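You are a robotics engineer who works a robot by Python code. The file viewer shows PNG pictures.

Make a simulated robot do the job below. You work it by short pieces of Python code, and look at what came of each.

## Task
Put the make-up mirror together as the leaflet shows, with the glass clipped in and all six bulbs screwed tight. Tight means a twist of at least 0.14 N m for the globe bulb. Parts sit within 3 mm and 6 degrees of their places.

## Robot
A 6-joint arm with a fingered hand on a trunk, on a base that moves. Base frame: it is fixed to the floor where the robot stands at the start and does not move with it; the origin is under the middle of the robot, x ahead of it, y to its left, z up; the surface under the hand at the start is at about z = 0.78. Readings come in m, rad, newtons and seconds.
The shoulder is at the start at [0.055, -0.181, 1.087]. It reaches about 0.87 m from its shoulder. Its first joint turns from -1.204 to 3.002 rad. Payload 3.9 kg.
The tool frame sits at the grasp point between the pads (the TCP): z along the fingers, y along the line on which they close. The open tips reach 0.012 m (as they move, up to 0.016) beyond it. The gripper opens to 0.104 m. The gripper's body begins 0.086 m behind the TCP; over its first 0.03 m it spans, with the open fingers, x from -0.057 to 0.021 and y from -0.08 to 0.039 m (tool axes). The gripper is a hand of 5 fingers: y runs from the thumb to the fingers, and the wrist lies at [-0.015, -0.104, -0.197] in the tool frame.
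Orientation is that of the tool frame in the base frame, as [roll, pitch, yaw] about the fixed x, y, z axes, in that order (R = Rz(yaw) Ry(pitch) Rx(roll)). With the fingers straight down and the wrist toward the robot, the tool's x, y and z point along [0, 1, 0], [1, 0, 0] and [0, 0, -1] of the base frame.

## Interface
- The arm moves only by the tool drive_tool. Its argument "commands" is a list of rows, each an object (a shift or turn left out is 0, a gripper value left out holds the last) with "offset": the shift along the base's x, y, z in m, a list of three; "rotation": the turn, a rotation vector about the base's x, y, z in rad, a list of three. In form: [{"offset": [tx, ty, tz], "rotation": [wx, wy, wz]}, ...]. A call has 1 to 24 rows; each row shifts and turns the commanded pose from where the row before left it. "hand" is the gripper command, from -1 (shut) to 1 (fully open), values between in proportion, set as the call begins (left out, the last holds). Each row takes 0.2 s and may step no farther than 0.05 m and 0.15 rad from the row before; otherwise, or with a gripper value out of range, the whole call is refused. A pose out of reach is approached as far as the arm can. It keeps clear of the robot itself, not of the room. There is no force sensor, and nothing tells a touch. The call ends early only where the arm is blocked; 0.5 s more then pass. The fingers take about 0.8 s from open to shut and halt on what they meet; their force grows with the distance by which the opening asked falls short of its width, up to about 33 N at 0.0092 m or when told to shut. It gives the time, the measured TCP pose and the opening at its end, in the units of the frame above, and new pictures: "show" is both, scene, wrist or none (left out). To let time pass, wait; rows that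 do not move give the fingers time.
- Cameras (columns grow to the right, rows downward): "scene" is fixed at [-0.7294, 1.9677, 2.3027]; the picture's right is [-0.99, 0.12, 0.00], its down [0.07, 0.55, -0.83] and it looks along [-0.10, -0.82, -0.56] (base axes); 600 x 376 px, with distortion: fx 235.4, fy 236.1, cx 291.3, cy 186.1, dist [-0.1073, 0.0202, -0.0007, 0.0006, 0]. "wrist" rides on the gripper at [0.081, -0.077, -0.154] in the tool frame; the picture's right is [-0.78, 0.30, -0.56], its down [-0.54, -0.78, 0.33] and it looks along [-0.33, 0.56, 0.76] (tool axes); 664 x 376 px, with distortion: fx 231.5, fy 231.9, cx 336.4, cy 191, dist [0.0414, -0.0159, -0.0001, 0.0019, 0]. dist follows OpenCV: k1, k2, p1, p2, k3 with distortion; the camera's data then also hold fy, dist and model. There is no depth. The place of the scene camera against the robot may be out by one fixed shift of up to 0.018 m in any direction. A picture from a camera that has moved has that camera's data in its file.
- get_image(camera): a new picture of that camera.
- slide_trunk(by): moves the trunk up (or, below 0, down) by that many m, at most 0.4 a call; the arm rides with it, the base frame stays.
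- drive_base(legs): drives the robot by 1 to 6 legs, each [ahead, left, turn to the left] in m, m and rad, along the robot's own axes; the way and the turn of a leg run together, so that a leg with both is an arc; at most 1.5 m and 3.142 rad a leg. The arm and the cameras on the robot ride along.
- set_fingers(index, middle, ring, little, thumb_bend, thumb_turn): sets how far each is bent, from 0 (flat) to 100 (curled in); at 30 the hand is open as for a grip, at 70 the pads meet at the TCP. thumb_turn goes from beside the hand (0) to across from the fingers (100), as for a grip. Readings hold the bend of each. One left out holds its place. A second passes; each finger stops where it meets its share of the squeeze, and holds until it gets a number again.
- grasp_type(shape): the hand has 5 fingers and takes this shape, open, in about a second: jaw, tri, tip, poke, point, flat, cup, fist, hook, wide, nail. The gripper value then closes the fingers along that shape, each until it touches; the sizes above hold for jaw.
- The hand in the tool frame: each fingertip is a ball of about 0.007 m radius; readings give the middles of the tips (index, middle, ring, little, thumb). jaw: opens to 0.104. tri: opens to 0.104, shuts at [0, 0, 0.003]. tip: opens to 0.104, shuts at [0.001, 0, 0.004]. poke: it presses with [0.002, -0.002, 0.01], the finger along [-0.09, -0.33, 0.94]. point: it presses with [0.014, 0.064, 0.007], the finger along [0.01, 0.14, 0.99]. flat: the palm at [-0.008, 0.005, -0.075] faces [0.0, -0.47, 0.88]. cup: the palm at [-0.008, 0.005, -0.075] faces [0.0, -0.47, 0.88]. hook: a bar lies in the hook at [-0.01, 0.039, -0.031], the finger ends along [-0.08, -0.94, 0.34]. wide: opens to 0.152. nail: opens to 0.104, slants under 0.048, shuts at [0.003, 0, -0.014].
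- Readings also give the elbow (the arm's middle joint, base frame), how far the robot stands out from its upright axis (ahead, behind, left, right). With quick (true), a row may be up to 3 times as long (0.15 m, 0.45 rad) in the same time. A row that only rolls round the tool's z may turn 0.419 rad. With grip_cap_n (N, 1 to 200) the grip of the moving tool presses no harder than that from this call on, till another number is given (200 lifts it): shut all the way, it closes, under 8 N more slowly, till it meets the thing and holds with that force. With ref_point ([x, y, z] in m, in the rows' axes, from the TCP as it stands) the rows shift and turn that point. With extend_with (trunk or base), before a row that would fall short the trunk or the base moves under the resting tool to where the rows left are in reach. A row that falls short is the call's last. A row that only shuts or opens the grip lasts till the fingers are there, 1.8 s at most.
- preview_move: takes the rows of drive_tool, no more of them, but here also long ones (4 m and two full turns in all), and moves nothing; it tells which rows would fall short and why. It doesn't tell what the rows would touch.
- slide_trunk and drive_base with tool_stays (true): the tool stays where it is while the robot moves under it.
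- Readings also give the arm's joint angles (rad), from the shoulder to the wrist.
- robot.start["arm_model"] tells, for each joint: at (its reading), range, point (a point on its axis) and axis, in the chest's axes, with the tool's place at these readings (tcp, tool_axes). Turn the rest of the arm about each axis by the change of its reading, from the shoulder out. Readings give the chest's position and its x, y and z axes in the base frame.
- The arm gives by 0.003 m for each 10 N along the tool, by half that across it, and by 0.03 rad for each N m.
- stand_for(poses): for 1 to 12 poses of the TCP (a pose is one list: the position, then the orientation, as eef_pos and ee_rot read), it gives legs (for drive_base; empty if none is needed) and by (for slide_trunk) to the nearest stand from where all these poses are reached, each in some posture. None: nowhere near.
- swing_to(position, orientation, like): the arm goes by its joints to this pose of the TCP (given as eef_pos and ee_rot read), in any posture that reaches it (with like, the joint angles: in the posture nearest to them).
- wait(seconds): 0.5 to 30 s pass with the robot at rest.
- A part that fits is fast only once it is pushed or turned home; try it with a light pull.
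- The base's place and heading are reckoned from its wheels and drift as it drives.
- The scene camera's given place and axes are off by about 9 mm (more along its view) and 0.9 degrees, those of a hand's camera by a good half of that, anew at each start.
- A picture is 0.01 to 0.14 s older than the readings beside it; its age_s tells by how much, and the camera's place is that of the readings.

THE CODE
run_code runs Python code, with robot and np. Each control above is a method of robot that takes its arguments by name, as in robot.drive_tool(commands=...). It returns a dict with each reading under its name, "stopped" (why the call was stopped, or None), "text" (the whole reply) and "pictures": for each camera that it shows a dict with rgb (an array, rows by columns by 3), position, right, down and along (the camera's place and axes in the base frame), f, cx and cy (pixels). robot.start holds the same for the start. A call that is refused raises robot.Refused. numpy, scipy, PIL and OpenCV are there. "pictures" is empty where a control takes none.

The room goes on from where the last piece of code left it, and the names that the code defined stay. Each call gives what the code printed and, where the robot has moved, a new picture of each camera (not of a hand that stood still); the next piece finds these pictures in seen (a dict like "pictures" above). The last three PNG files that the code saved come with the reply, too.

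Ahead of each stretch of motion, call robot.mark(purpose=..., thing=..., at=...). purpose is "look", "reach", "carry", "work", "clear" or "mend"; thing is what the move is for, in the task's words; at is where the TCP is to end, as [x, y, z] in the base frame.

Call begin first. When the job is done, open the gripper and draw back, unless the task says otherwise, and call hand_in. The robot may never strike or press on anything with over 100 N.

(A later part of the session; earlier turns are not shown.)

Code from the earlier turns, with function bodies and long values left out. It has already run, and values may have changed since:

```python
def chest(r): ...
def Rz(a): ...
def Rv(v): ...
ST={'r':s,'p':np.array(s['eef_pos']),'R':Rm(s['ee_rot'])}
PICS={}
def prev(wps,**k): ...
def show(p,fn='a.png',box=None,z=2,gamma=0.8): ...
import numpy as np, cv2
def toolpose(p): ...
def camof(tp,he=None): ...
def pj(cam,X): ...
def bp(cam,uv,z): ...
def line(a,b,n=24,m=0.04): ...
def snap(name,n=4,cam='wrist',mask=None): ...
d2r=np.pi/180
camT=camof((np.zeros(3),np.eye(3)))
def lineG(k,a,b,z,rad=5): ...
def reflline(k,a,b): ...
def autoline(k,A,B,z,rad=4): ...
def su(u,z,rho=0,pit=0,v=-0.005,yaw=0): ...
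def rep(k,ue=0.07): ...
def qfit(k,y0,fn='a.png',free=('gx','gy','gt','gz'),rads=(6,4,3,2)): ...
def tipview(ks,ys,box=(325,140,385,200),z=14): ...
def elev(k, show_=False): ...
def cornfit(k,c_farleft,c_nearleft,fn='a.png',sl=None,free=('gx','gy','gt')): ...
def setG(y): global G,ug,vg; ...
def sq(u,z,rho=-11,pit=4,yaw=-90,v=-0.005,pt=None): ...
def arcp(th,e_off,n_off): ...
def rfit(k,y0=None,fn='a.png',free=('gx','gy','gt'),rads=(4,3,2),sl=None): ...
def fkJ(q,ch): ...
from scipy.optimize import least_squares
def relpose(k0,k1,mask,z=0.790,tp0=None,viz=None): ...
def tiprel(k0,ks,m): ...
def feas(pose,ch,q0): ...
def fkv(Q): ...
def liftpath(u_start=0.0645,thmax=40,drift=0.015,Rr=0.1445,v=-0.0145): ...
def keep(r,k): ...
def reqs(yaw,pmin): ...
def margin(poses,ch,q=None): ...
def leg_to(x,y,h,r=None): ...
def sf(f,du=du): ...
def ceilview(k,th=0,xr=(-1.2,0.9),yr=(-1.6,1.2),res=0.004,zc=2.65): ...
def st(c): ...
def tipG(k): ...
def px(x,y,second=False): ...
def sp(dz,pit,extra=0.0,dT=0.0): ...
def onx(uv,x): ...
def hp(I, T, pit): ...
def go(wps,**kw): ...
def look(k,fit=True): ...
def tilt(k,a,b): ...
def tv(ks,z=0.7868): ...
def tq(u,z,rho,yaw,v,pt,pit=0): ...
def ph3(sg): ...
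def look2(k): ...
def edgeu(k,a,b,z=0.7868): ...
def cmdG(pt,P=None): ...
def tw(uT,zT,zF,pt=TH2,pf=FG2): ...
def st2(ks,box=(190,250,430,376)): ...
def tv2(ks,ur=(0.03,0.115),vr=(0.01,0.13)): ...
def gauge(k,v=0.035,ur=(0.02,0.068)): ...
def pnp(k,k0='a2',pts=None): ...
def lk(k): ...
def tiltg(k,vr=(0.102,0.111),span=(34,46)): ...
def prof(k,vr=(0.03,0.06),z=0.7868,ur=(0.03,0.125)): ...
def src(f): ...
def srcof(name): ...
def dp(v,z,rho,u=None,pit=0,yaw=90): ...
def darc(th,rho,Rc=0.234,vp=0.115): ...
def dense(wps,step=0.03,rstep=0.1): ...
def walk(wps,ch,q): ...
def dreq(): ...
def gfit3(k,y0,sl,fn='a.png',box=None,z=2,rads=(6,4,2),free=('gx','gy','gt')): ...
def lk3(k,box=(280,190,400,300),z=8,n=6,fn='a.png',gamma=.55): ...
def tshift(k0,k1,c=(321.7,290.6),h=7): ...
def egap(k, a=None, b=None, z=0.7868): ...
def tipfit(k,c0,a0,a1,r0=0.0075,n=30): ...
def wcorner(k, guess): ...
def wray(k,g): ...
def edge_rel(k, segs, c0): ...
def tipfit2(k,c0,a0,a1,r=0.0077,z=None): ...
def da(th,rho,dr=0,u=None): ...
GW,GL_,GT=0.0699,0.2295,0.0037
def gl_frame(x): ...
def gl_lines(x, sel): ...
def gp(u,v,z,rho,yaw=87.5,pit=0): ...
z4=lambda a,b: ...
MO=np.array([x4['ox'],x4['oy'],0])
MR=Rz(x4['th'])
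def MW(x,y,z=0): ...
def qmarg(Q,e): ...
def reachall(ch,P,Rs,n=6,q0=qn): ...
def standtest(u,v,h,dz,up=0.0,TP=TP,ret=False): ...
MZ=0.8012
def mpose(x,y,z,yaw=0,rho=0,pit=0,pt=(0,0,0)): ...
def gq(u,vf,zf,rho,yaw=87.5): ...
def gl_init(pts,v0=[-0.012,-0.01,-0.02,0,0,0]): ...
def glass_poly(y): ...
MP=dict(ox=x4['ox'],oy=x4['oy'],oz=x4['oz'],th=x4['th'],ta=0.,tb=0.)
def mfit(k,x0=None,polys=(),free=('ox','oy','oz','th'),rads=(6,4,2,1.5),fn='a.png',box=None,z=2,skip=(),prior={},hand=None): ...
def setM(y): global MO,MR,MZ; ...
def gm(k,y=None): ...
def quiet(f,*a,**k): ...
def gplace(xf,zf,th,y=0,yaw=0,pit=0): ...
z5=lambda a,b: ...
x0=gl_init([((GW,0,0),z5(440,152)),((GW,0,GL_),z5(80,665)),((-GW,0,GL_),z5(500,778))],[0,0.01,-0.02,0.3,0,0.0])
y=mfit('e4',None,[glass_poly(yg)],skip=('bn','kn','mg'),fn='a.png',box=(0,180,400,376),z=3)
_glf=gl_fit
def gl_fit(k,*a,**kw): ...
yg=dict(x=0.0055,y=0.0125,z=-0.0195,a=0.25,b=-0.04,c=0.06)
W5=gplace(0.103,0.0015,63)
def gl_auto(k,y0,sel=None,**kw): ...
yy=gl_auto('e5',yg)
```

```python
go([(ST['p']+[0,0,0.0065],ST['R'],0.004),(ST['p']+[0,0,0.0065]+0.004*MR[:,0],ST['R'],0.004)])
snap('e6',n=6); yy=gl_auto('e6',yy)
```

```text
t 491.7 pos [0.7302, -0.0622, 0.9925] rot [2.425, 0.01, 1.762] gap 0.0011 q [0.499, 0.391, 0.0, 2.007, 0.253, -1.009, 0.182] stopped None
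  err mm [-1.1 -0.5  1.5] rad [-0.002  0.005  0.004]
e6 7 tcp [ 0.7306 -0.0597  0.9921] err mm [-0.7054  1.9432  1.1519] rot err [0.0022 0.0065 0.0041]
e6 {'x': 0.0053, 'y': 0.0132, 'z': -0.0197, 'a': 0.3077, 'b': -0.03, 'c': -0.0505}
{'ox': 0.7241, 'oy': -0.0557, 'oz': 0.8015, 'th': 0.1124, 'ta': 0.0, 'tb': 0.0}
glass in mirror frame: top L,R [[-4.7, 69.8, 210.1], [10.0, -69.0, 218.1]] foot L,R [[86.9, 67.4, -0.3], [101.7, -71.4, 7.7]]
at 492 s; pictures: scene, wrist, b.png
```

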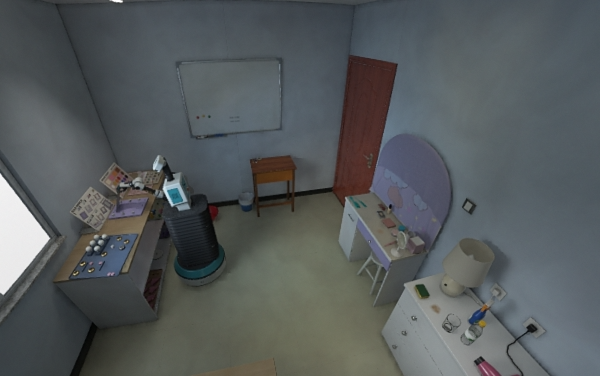

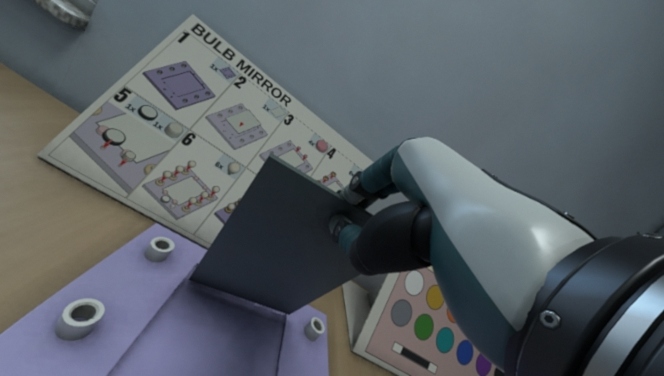

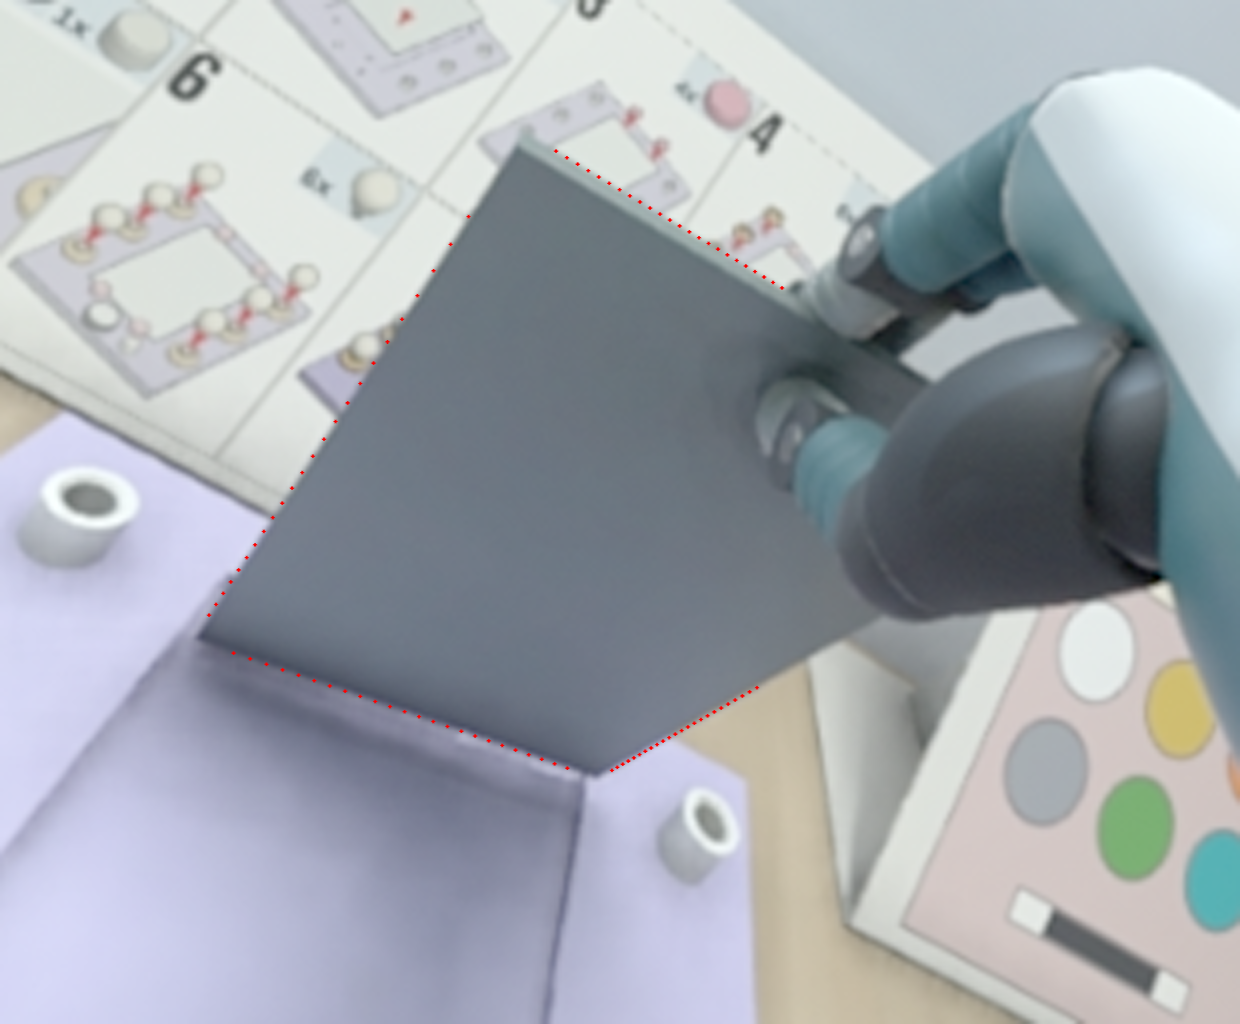

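```python
y_=quiet(mfit,'e4',None,[glass_poly(yy)],skip=('bn','kn','mg'),fn=None); cam=camof(toolpose(PICS['e4']))
print('far right corner',(bp(cam,[(285.5,316.6)],y_['oz'])-[y_['ox'],y_['oy'],0])@Rz(y_['th']))
cam=camof(toolpose(PICS['e6'])); print('far left corner',(bp(cam,[(196.3,263.6)],MZ)-MO)@MR)
yg=yy; t,R=toolpose(PICS['e6']); OFF=t-ST['p']; RE=R@ST['R'].T
W6=gplace(0.108,0.002,65); W7=gplace(0.1125,-0.0025,64)
robot.mark(purpose='carry',thing='glass',at=[float(a) for a in W7[0]])
go([W6+(0.008,0.04),W7+(0.003,0.03)])
snap('e7',n=6); yy=gl_auto('e7',yy); show(PICS['e7'],'a.png',box=(130,200,350,376),z=6)
```

```text
far right corner [[ 0.1157 -0.0712  0.8019]]
far left corner [[0.1141 0.0711 0.8015]]
t 493.4 pos [0.7402, -0.0593, 0.9826] rot [2.378, -0.056, 1.649] gap 0.0011 q [0.489, 0.284, 0.0, 1.951, 0.056, -0.925, 0.281] stopped None
  err mm [-0.8  0.7  2.1] rad [ 0.005  0.004 -0.006]
e7 7 tcp [ 0.7398 -0.0575  0.9816] err mm [-1.1595  2.4797  1.094 ] rot err [ 0.0093  0.0046 -0.0018]
e7 {'x': 0.0053, 'y': 0.0143, 'z': -0.0165, 'a': 0.3095, 'b': -0.0436, 'c': -0.0159}
{'ox': 0.7239, 'oy': -0.0555, 'oz': 0.8014, 'th': 0.1154, 'ta': 0.0, 'tb': 0.0}
glass in mirror frame: top L,R [[17.9, 70.0, 203.4], [11.6, -69.6, 201.3]] foot L,R [[118.4, 68.7, -2.9], [112.1, -71.0, -5.0]]
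at 493 s; pictures: scene, wrist, b.png, a.png
```

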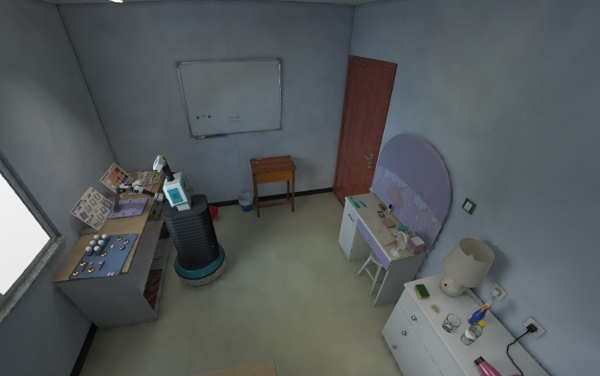

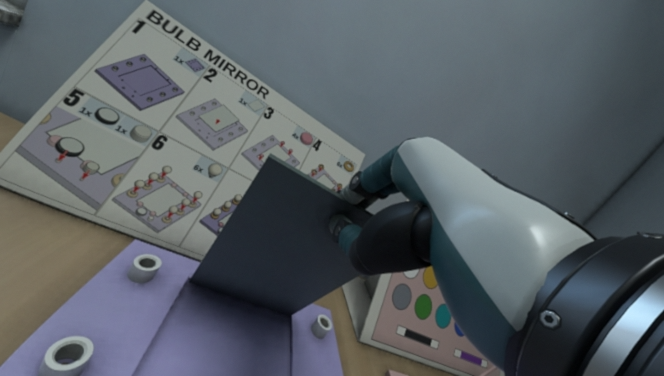

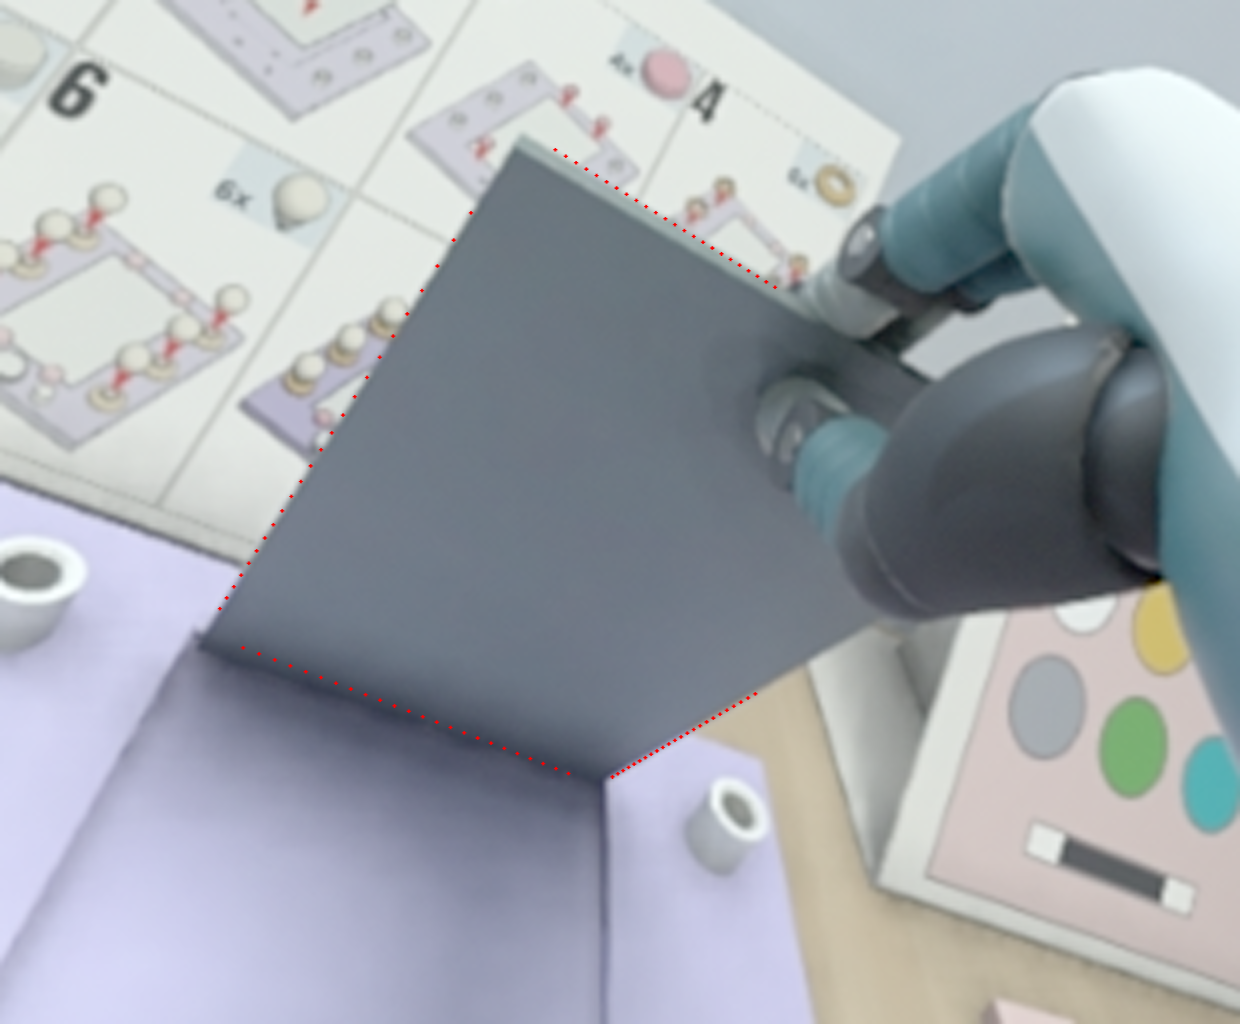

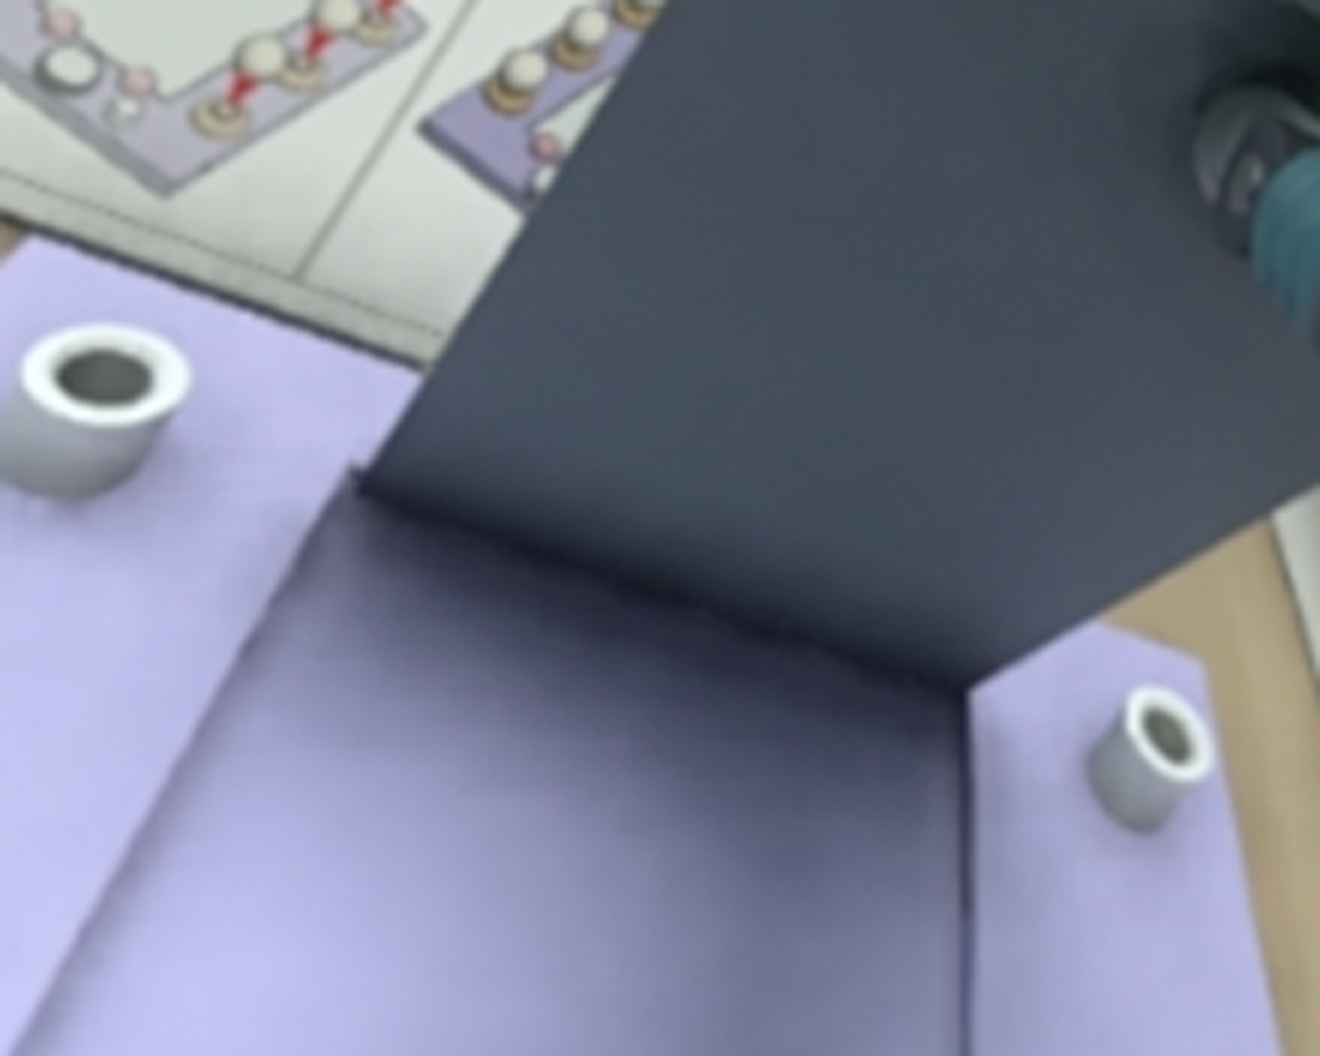

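```python
cam=camof(toolpose(PICS['e7'])); print(((bp(cam,[(189.8,281.2),(290.8,314.5)],MZ-0.003)-MO)@MR*1000).round(1))
r=robot.set_fingers(index=42,middle=42,thumb_bend=63); ST['r']=r; print(r['fingertips'],r['bend'])
snap('e8',n=3); snap('e8',n=5); show(PICS['e8'],'a.png',box=(160,120,470,376),z=4)
```

```text
[[113.1  67.6 798.4]
 [113.2 -72.6 798.4]]
[[0.0083, 0.0411, 0.0066], [-0.0058, 0.0407, 0.0071], [-0.0248, -0.0044, -0.0661], [-0.0369, -0.0052, -0.0707], [-0.0021, -0.0295, 0.0025]] [42.0, 42.0, 100.0, 100.0, 50.0, 100.0]
e8 4 tcp [ 0.7403 -0.057   0.9815] err mm [-0.6877  2.989   0.9391] rot err [ 0.0104  0.0051 -0.0034]
e8 6 tcp [ 0.7403 -0.057   0.9815] err mm [-0.6877  2.989   0.9391] rot err [ 0.0104  0.0051 -0.0034]
at 495 s; pictures: scene, wrist, a.png
```

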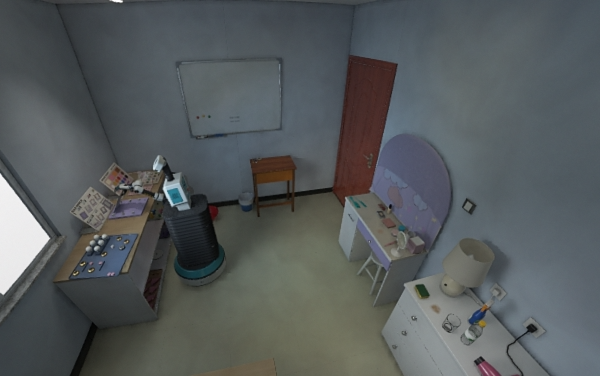

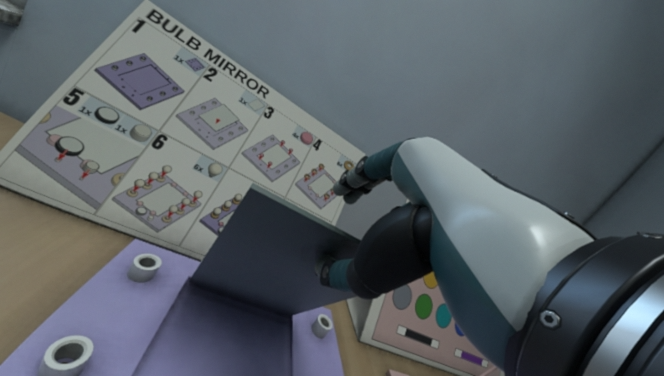

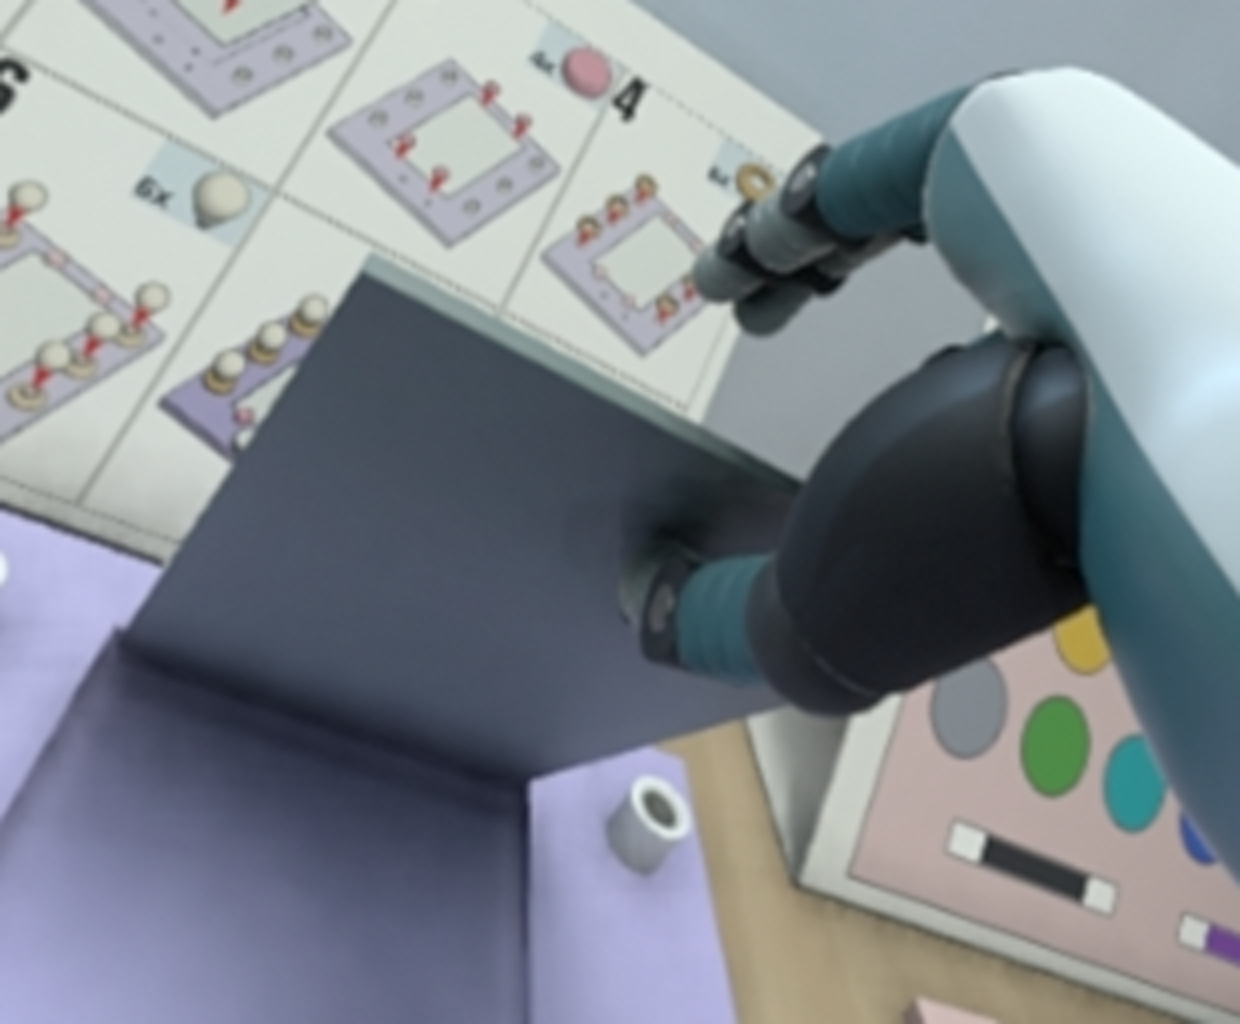

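```python
cam=camT; print('IP',onx((325.5,271.3),0.0065).round(1))
x0=gl_init([((GW,0,0),z5(360,274)),((GW,0,GL_),z5(121,647)),((-GW,0,GL_),z5(528,780))],[0,-0.01,-0.025,0.2,0,0.0])
yy=gl_auto('e8',x0,[('top',0.03,0.4),('topf',0.03,0.4),('near',0.05,0.95),('far',0.55,0.97),('foot',0.05,0.95)],rads=(2,1.5))
TT=np.array([-0.001,-0.0295,0.0025]); t,R=toolpose(PICS['e8']); OFF=t-ST['p']
c=(t+R@TT-MO-[0,0,MZ])@MR; XF,ZF=0.1135,-0.003; Rn=np.hypot(XF-c[0],c[2]-ZF); an=np.degrees(np.arctan2(c[2]-ZF,XF-c[0])); print(c,Rn,an,OFF)
def la(a,Rr,rho=45,y=0.0): return mpose(XF-Rr*np.cos(a*d2r),y,ZF+Rr*np.sin(a*d2r),0,rho,pt=TT)
LA=[la(a,Rr,45,yv) for a,Rr,yv in [(48,Rn+0.002,c[1]),(40,0.205,c[1]),(32,0.209,c[1]),(24,0.213,c[1]),(16,0.216,c[1]),(8,0.218,c[1])]]+[mpose(-0.106,c[1],0.0115,0,45,pt=TT),mpose(-0.128,c[1],0.010,0,45,pt=TT)]
m,Q=walk([(ST['p'],ST['R'])]+LA,chest(ST['r']),np.array(ST['r']['joint angles'])); print(m.round(2),Q[-1].round(2)); prev(LA)
```

```text
IP [  6.5 -39.  -16.3]
[ 0.0043 -0.0165 -0.0286  0.1758 -0.0402 -0.0643] [-0.  0. -0. -0.  0.  0.  0. -0. -0.]
e8 {'x': 0.0045, 'y': -0.0173, 'z': -0.0293, 'a': 0.1737, 'b': -0.0355, 'c': -0.051}
{'ox': 0.7239, 'oy': -0.0545, 'oz': 0.8023, 'th': 0.1134, 'ta': 0.0, 'tb': 0.0}
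glass in mirror frame: top L,R [[-15.5, 70.6, 188.8], [-17.6, -69.1, 188.5]] foot L,R [[112.1, 69.0, -2.0], [110.0, -70.7, -2.2]]
[-0.0035 -0.0033  0.157 ] 0.19820527973257057 53.80950142761544 [-0.0007  0.003   0.0009]
[0.47 0.49 0.46 0.42 0.38 0.34 0.29 0.24 0.19 0.14 0.12] [-0.11  0.33  0.    2.03 -0.25 -0.42  0.57]
8 every row is in reach
fingertips at the last pose, as now bent (base frame): [[0.648, -0.061, 0.859], [0.65, -0.075, 0.858], [0.569, -0.103, 0.879], [0.566, -0.115, 0.882], [0.597, -0.077, 0.812]]
at 495 s; pictures: scene, wrist, b.png
```

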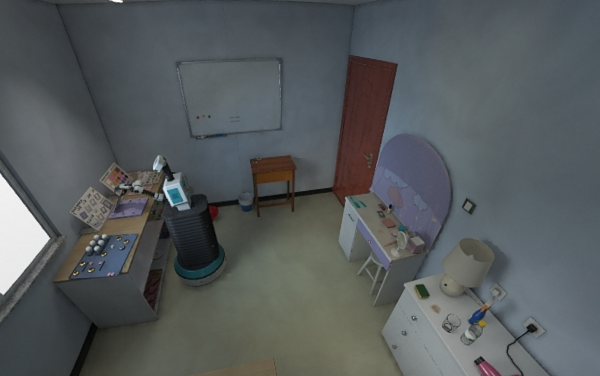

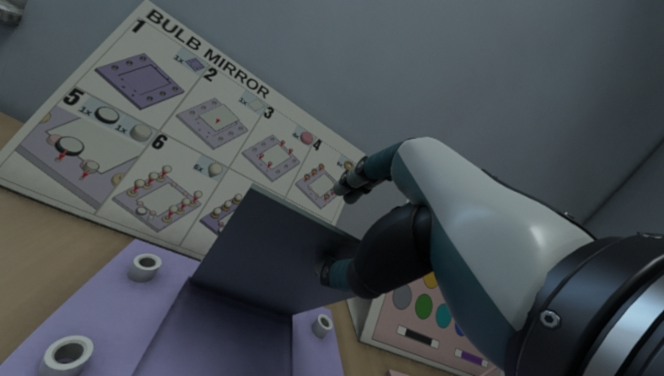

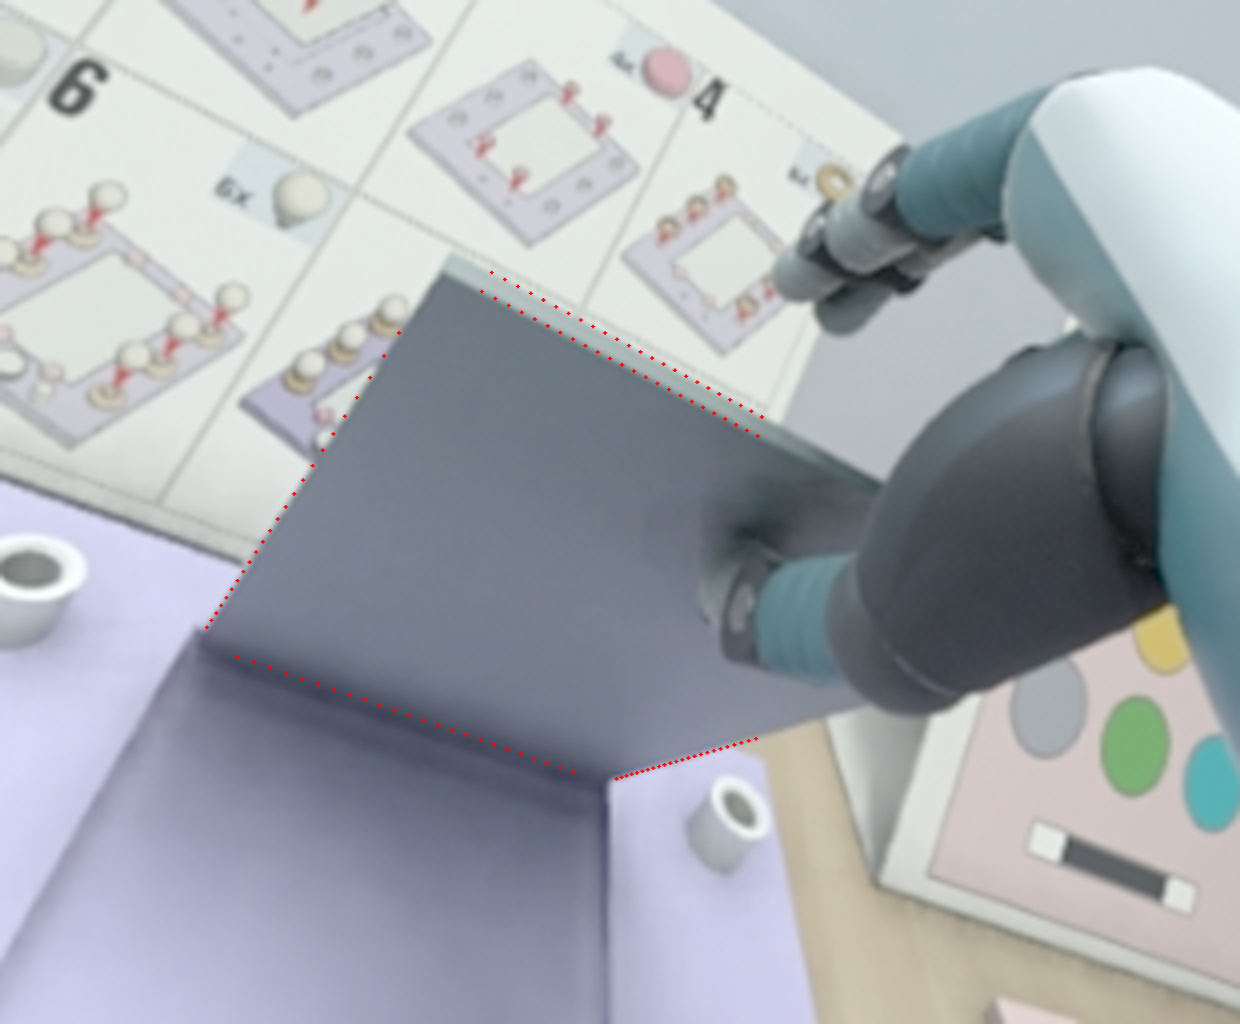

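```python
yv=c[1]
LA=[la(a,Rr,ro,yv) for a,Rr,ro in [(48,0.202,44),(40,0.208,44),(32,0.213,43),(24,0.217,42),(16,0.2175,41),(9,0.2175,40)]]
go(LA,step=0.012,rstep=0.03)
snap('e9',n=5); show(PICS['e9'],'a.png',z=2)
```

```text
t 498.8 pos [0.6442, -0.0705, 0.8531] rot [2.445, -0.003, 1.685] gap 0.0549 q [0.033, 0.326, 0.0, 2.077, -0.038, -0.672, 0.37] stopped None
  err mm [-0.8 -1.6 -0.1] rad [0.003 0.002 0.001]
e9 6 tcp [ 0.6438 -0.0666  0.8534] err mm [-1.2255  2.2221  0.1534] rot err [0.0081 0.0035 0.0012]
at 499 s; pictures: scene, wrist, a.png
```

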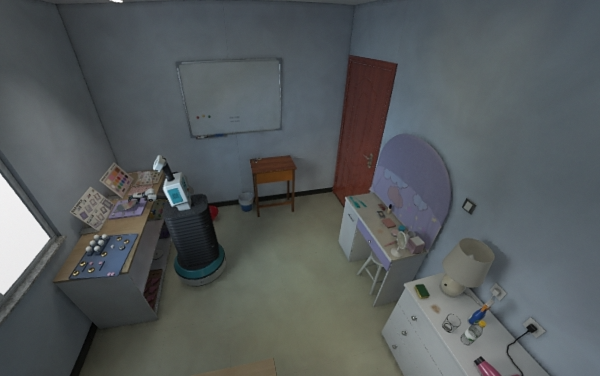

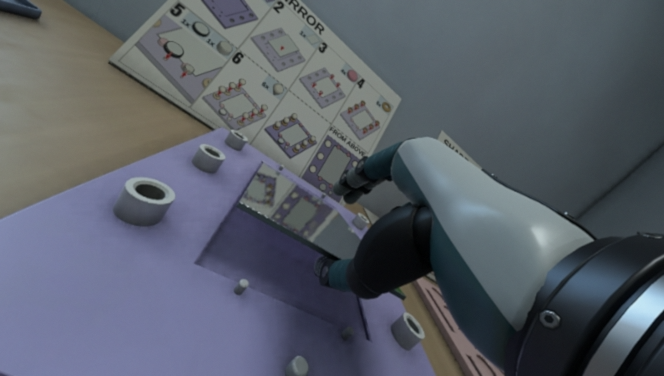

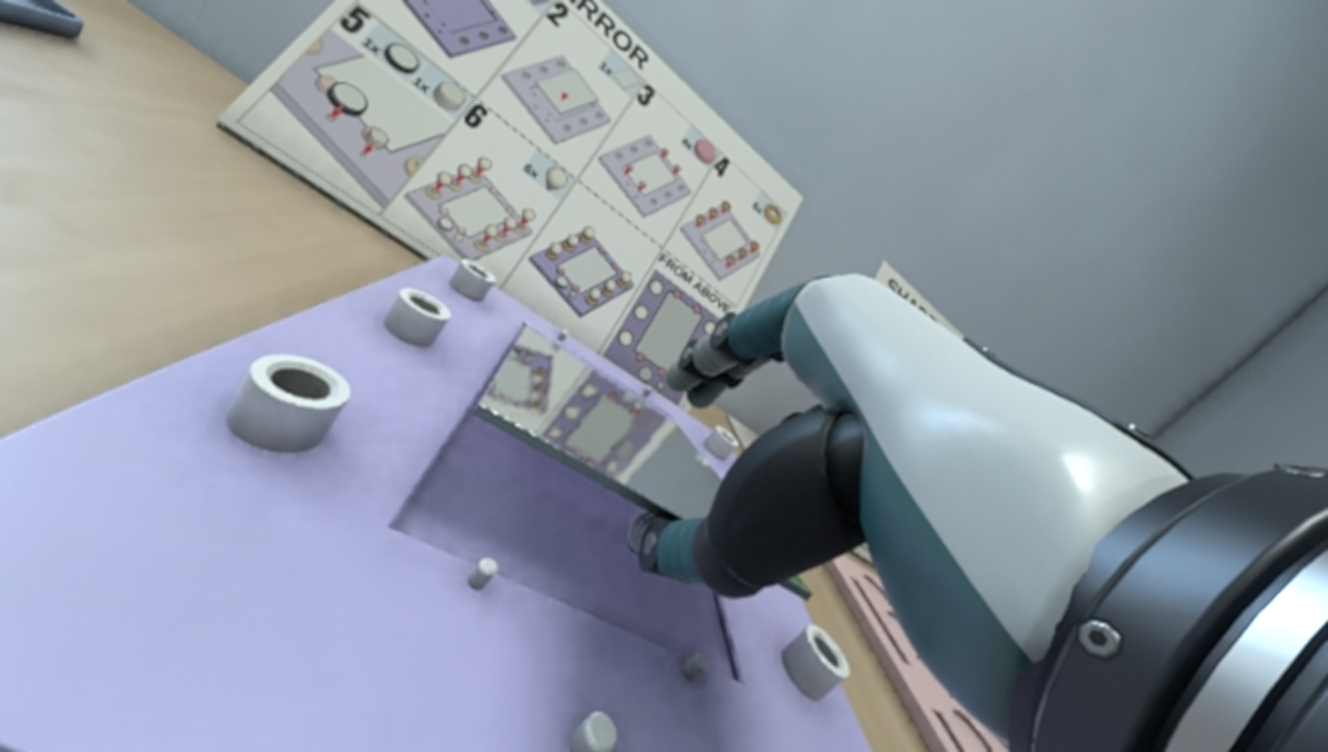

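```python
def gl_lines(x,sel):
    o,R=gl_frame(x); P=lambda a,b,c:o+R@np.array([a,b,c])
    L=dict(top=(P(GW,0,0),P(-GW,0,0)),topf=(P(GW,GT,0),P(-GW,GT,0)),near=(P(GW,0,0),P(GW,0,GL_)),nearf=(P(GW,GT,0),P(GW,GT,GL_)),far=(P(-GW,0,0),P(-GW,0,GL_)),foot=(P(GW,0,GL_),P(-GW,0,GL_)),footf=(P(GW,GT,GL_),P(-GW,GT,GL_)))
    out=[]
    for nm,f0,f1 in sel:
        a,b=L[nm]; out.append((nm,)+line(a+(b-a)*f0,a+(b-a)*f1,24)+(dict(thr=1.0),))
    return out
p=PICS['e9']
y=mfit('e9',None,[[(260,158),(365,232),(410,300),(236,207)]],skip=('bn','kn','mg'),box=(80,110,460,376),z=4); setM(y)
cam=camof(toolpose(p)); 
def mb(uv,z=0): return ((bp(cam,np.array(uv,float).reshape(-1,2),MZ+z)-MO)@MR*1000).round(1)
print('recess near corners',mb([(195,262.5),(370,340.5)]))
show(p,'b.png',box=(180,140,440,376),z=5,gamma=.6)
```

```text
n 250 med|r| 0.232 rms 0.477
  ox=723.26(0.16) oy=-54.37(0.09) oz=802.75(0.10) th=112.95(0.88)
recess near corners [[-116.9   71.9  802.8]
 [-117.4  -70.1  802.8]]
at 499 s; pictures: a.png, b.png
```

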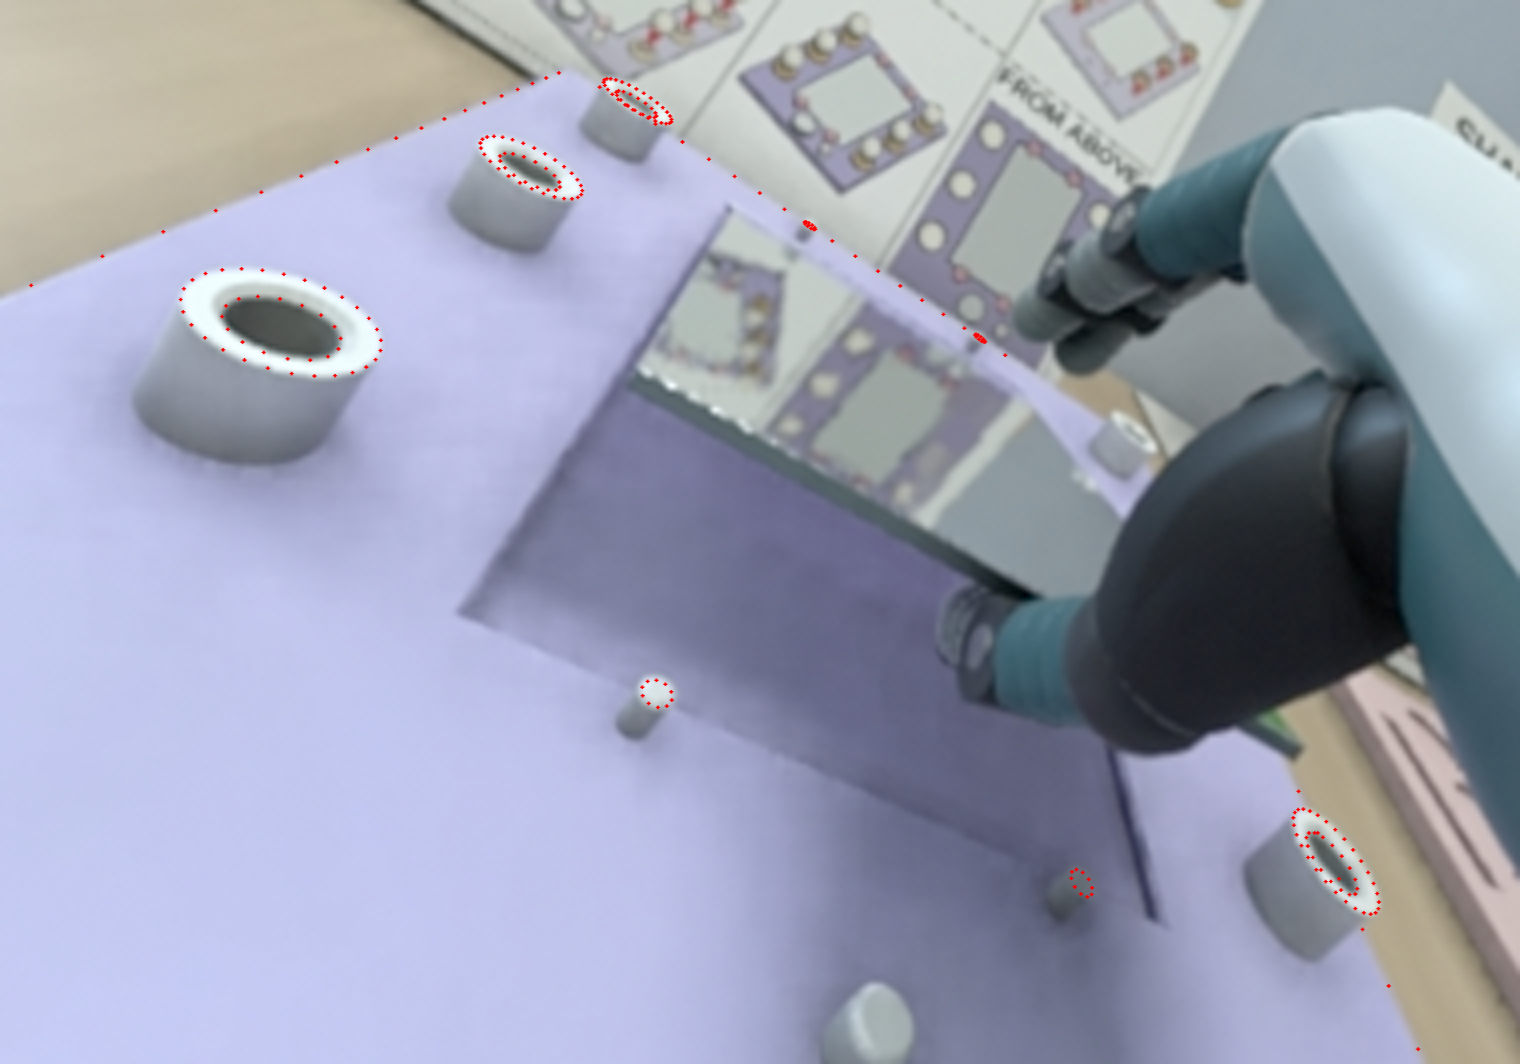

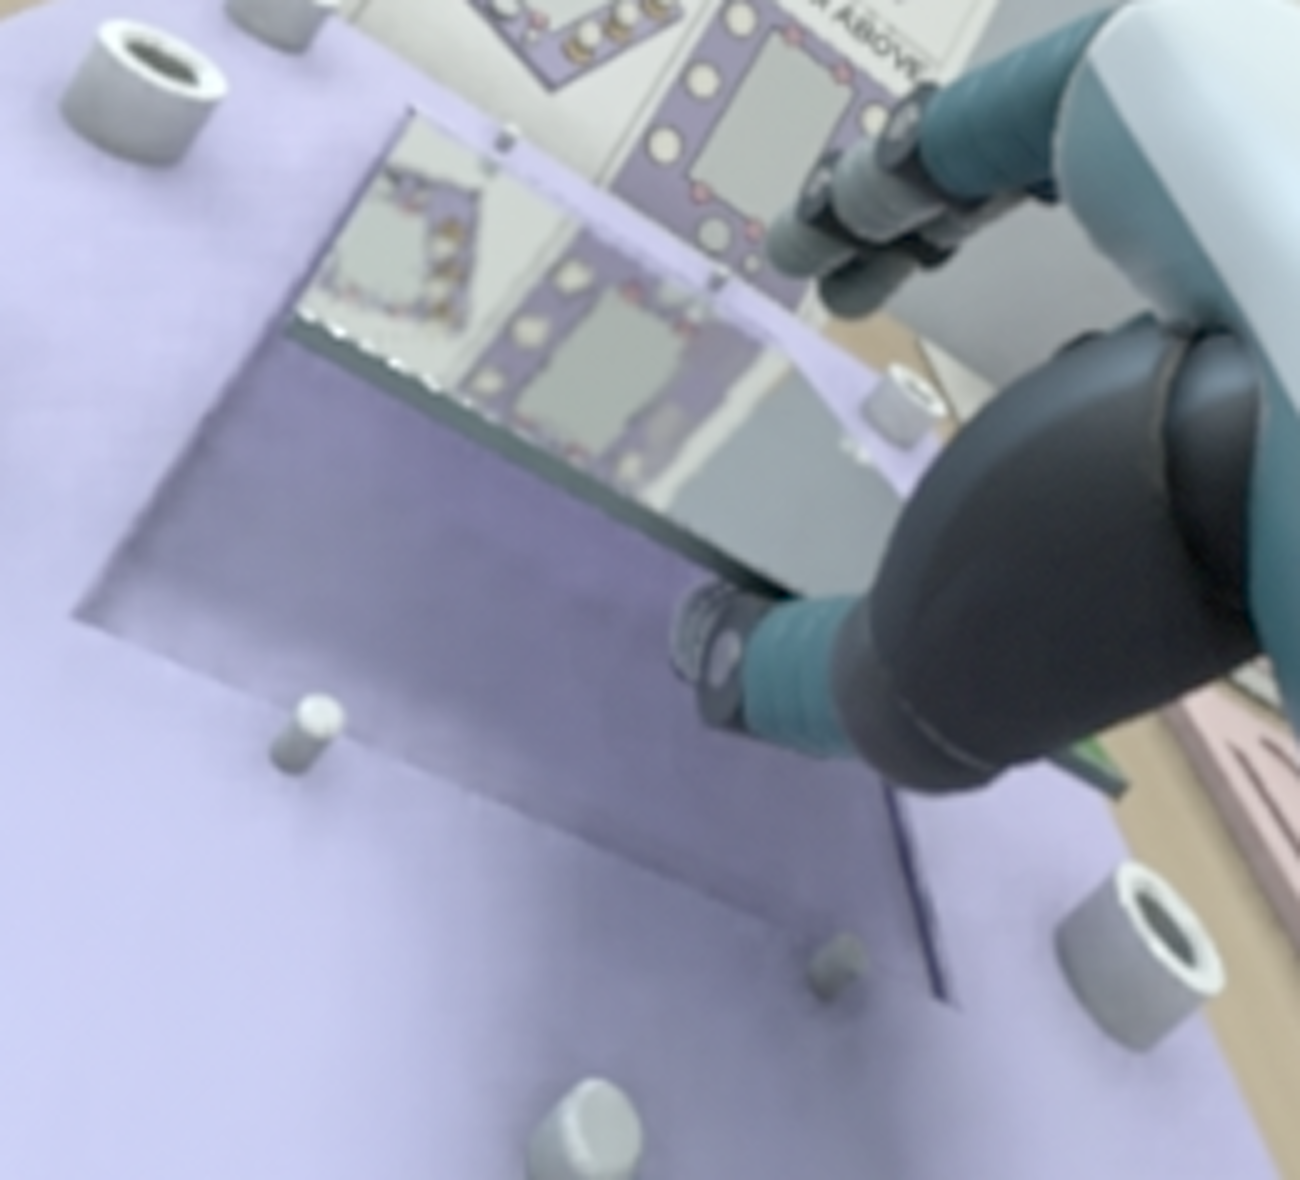

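```python
def f(v):
    th,ps,xf,yf=v; R_=Rz(ps)@Rv(np.array([0,th,0])); o=np.array([xf,yf,-0.003])
    C=np.array([(-GL_,GW,GT),(-GL_,-GW,GT),(-GL_,GW,0),(-GL_,-GW,0),(0,GW,GT)])@R_.T+o; f.C=C
    return (pj(cam,C@MR.T+MO+[0,0,MZ])-np.array([(239.3,202),(405.3,297.3),(236.6,206.3),(403.4,299.5),(262.5,162)])).ravel()
s=least_squares(f,[0.2,0,0.113,0]); print(s.x.round(4),s.fun.round(1),(f.C*1000).round(1))
print('mag peg top',[mb([(300,366.5)],z) for z in (0.003,0.005,0.007)])
t,R=toolpose(p); print('thumb',((t+R@TT-MO-[0,0,MZ])@MR*1000).round(1))
```

```text
[ 0.2001 -0.0046  0.1125 -0.0002] [ 0.3 -0.3  0.7 -1.  -0.6  0.6 -0.2  0.7  0.9 -1.3] [[-111.4   70.8   46.2]
 [-112.   -69.    46.2]
 [-112.1   70.8   42.6]
 [-112.8  -69.    42.6]
 [ 113.5   69.7    0.6]]
mag peg top [array([[-156.2,   -2.4,  805.8]]), array([[-157.7,   -1. ,  807.8]]), array([[-159.1,    0.3,  809.8]])]
thumb [-101.4   -4.1   29.8]
at 499 s; pictures: none, as the robot has not moved
```

```python
OFF=t-ST['p']; yv=-0.0041
go([mpose(-0.1035,yv,0.018,0,40,pt=TT)+(0.006,),mpose(-0.106,yv,0.0105,0,40,pt=TT)+(0.004,),mpose(-0.118,yv,0.0098,0,40,pt=TT)+(0.003,),mpose(-0.1235,yv,0.0095,0,39,pt=TT)+(0.0014,),mpose(-0.127,yv,0.011,0,38,pt=TT)+(0.002,)])
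snap('e10',n=5); show(PICS['e10'],'a.png',box=(180,130,440,350),z=5,gamma=.6)
```

```text
t 502.2 pos [0.6153, -0.0714, 0.834] rot [2.482, 0.004, 1.681] gap 0.0551 q [-0.058, 0.332, 0.0, 2.122, -0.066, -0.665, 0.398] stopped None
  err mm [-4.9  0.1  0.3] rad [-0.004  0.003 -0.003]
e10 6 tcp [ 0.6176 -0.0689  0.8339] err mm [-2.5891  2.5998  0.1698] rot err [0.0017 0.0053 0.003 ]
at 502 s; pictures: scene, wrist, a.png
```

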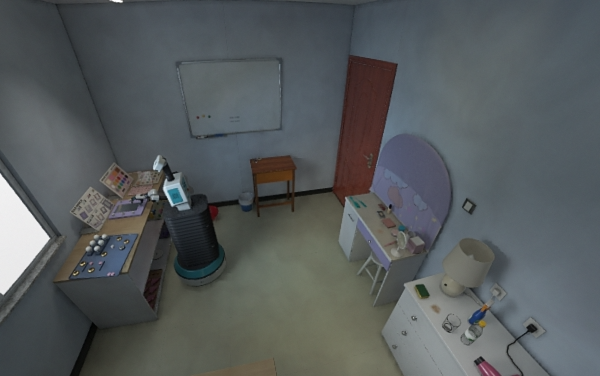

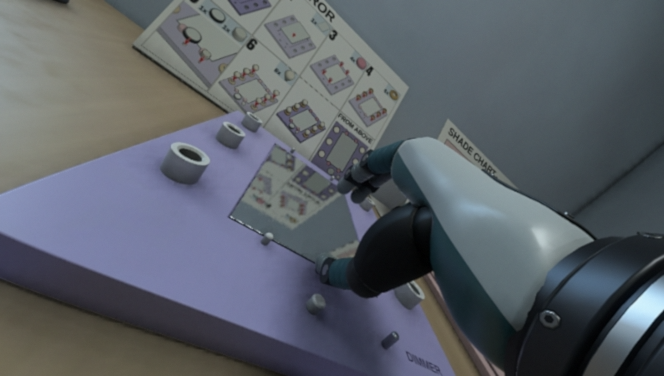

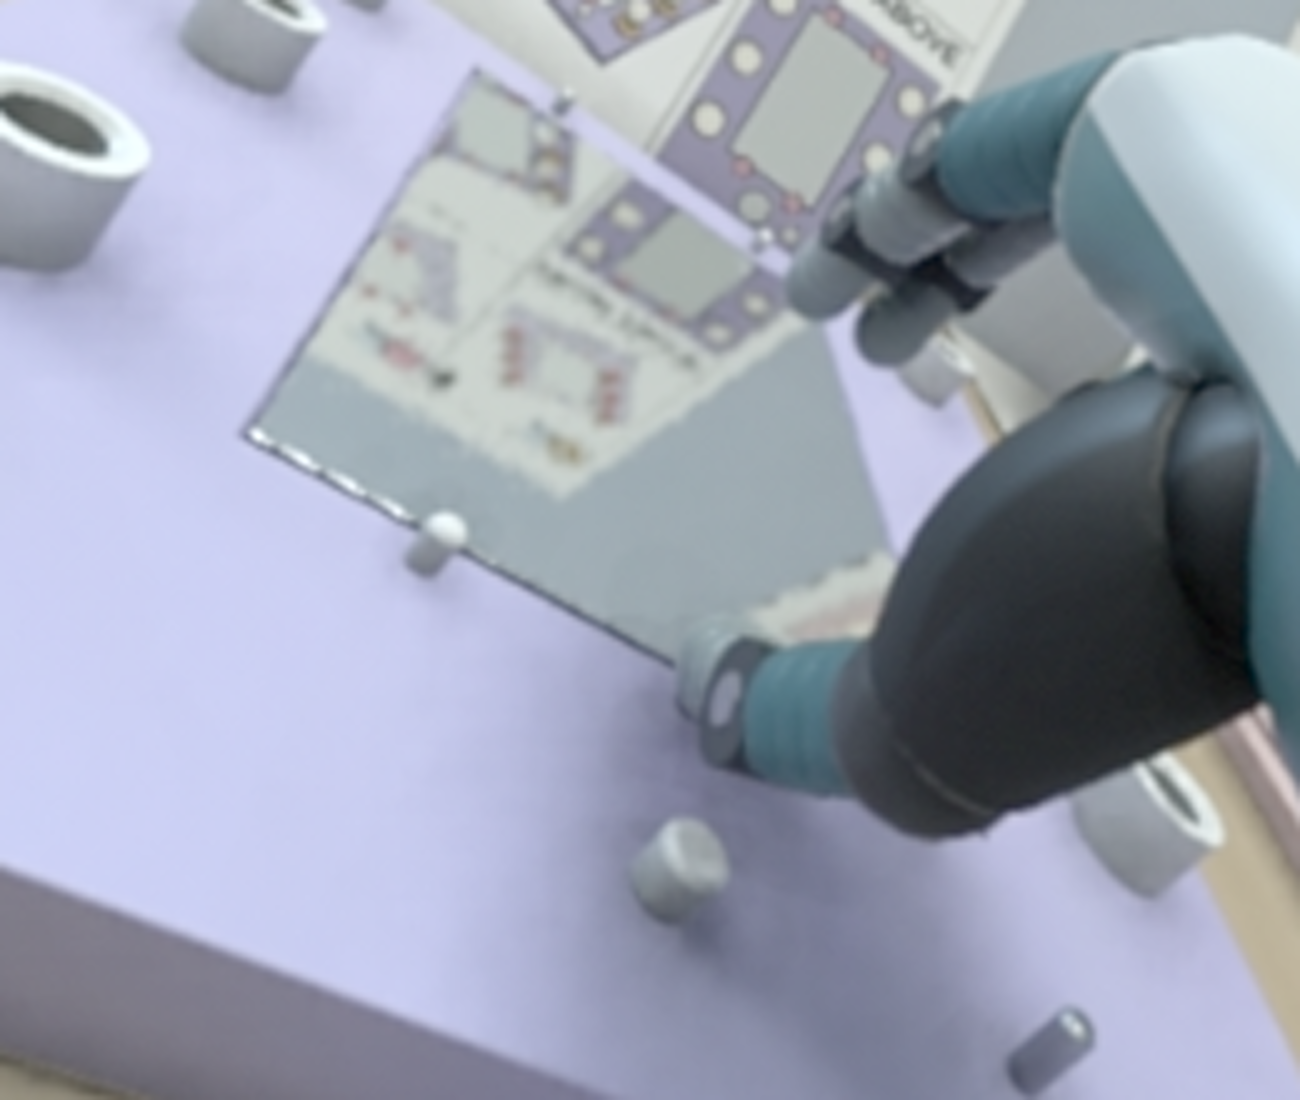

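```python
FP=np.array([0.001,0.041,0.007])
Pp=mpose(-0.01,0,0.0035,0,-20,pt=FP)
W=[mpose(-0.125,-0.004,0.035,0,30,pt=TT)+(0.02,),mpose(-0.012,0,0.025,0,-18,pt=FP)+(0.03,0.15),Pp+(0.008,)]
prev(W)
robot.mark(purpose='work',thing='glass: press it home',at=[float(a) for a in Pp[0]])
go(W,smooth=0)
robot.mark(purpose='clear',thing='glass',at=[float(a) for a in mpose(-0.08,0.03,0.13,0,0)[0]])
go([mpose(-0.012,0,0.03,0,-18,pt=FP)+(0.015,),mpose(-0.08,0.03,0.13,0,0)])
p=snap('f1',n=6); show(p,'a.png',z=2)
```

```text
11 every row is in reach
fingertips at the last pose, as now bent (base frame): [[0.715, -0.053, 0.809], [0.717, -0.07, 0.809], [0.699, -0.086, 0.891], [0.701, -0.098, 0.896], [0.651, -0.067, 0.834]]
t 504.9 pos [0.6783, -0.064, 0.8309] rot [-2.794, -0.001, 1.683] gap 0.0543 q [0.822, 0.194, 0.0, 1.429, 0.159, -1.841, 0.038] stopped None
  err mm [-0.5 -1.2  4.2] rad [ 0.001 -0.001 -0.001]
t 506.5 pos [0.6406, -0.0356, 0.9342] rot [-3.139, 0.001, 1.683] gap 0.0553 q [0.716, 0.159, 0.0, 1.983, 0.117, -1.941, 0.11] stopped None
  err mm [-1.   0.2  1.6] rad [-0.001  0.002 -0.001]
f1 7 tcp [ 0.6412 -0.0352  0.9327] err mm [-0.4241  0.5657  0.1482] rot err [ 0.0022  0.0054 -0.005 ]
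at 506 s; pictures: scene, wrist, a.png
```

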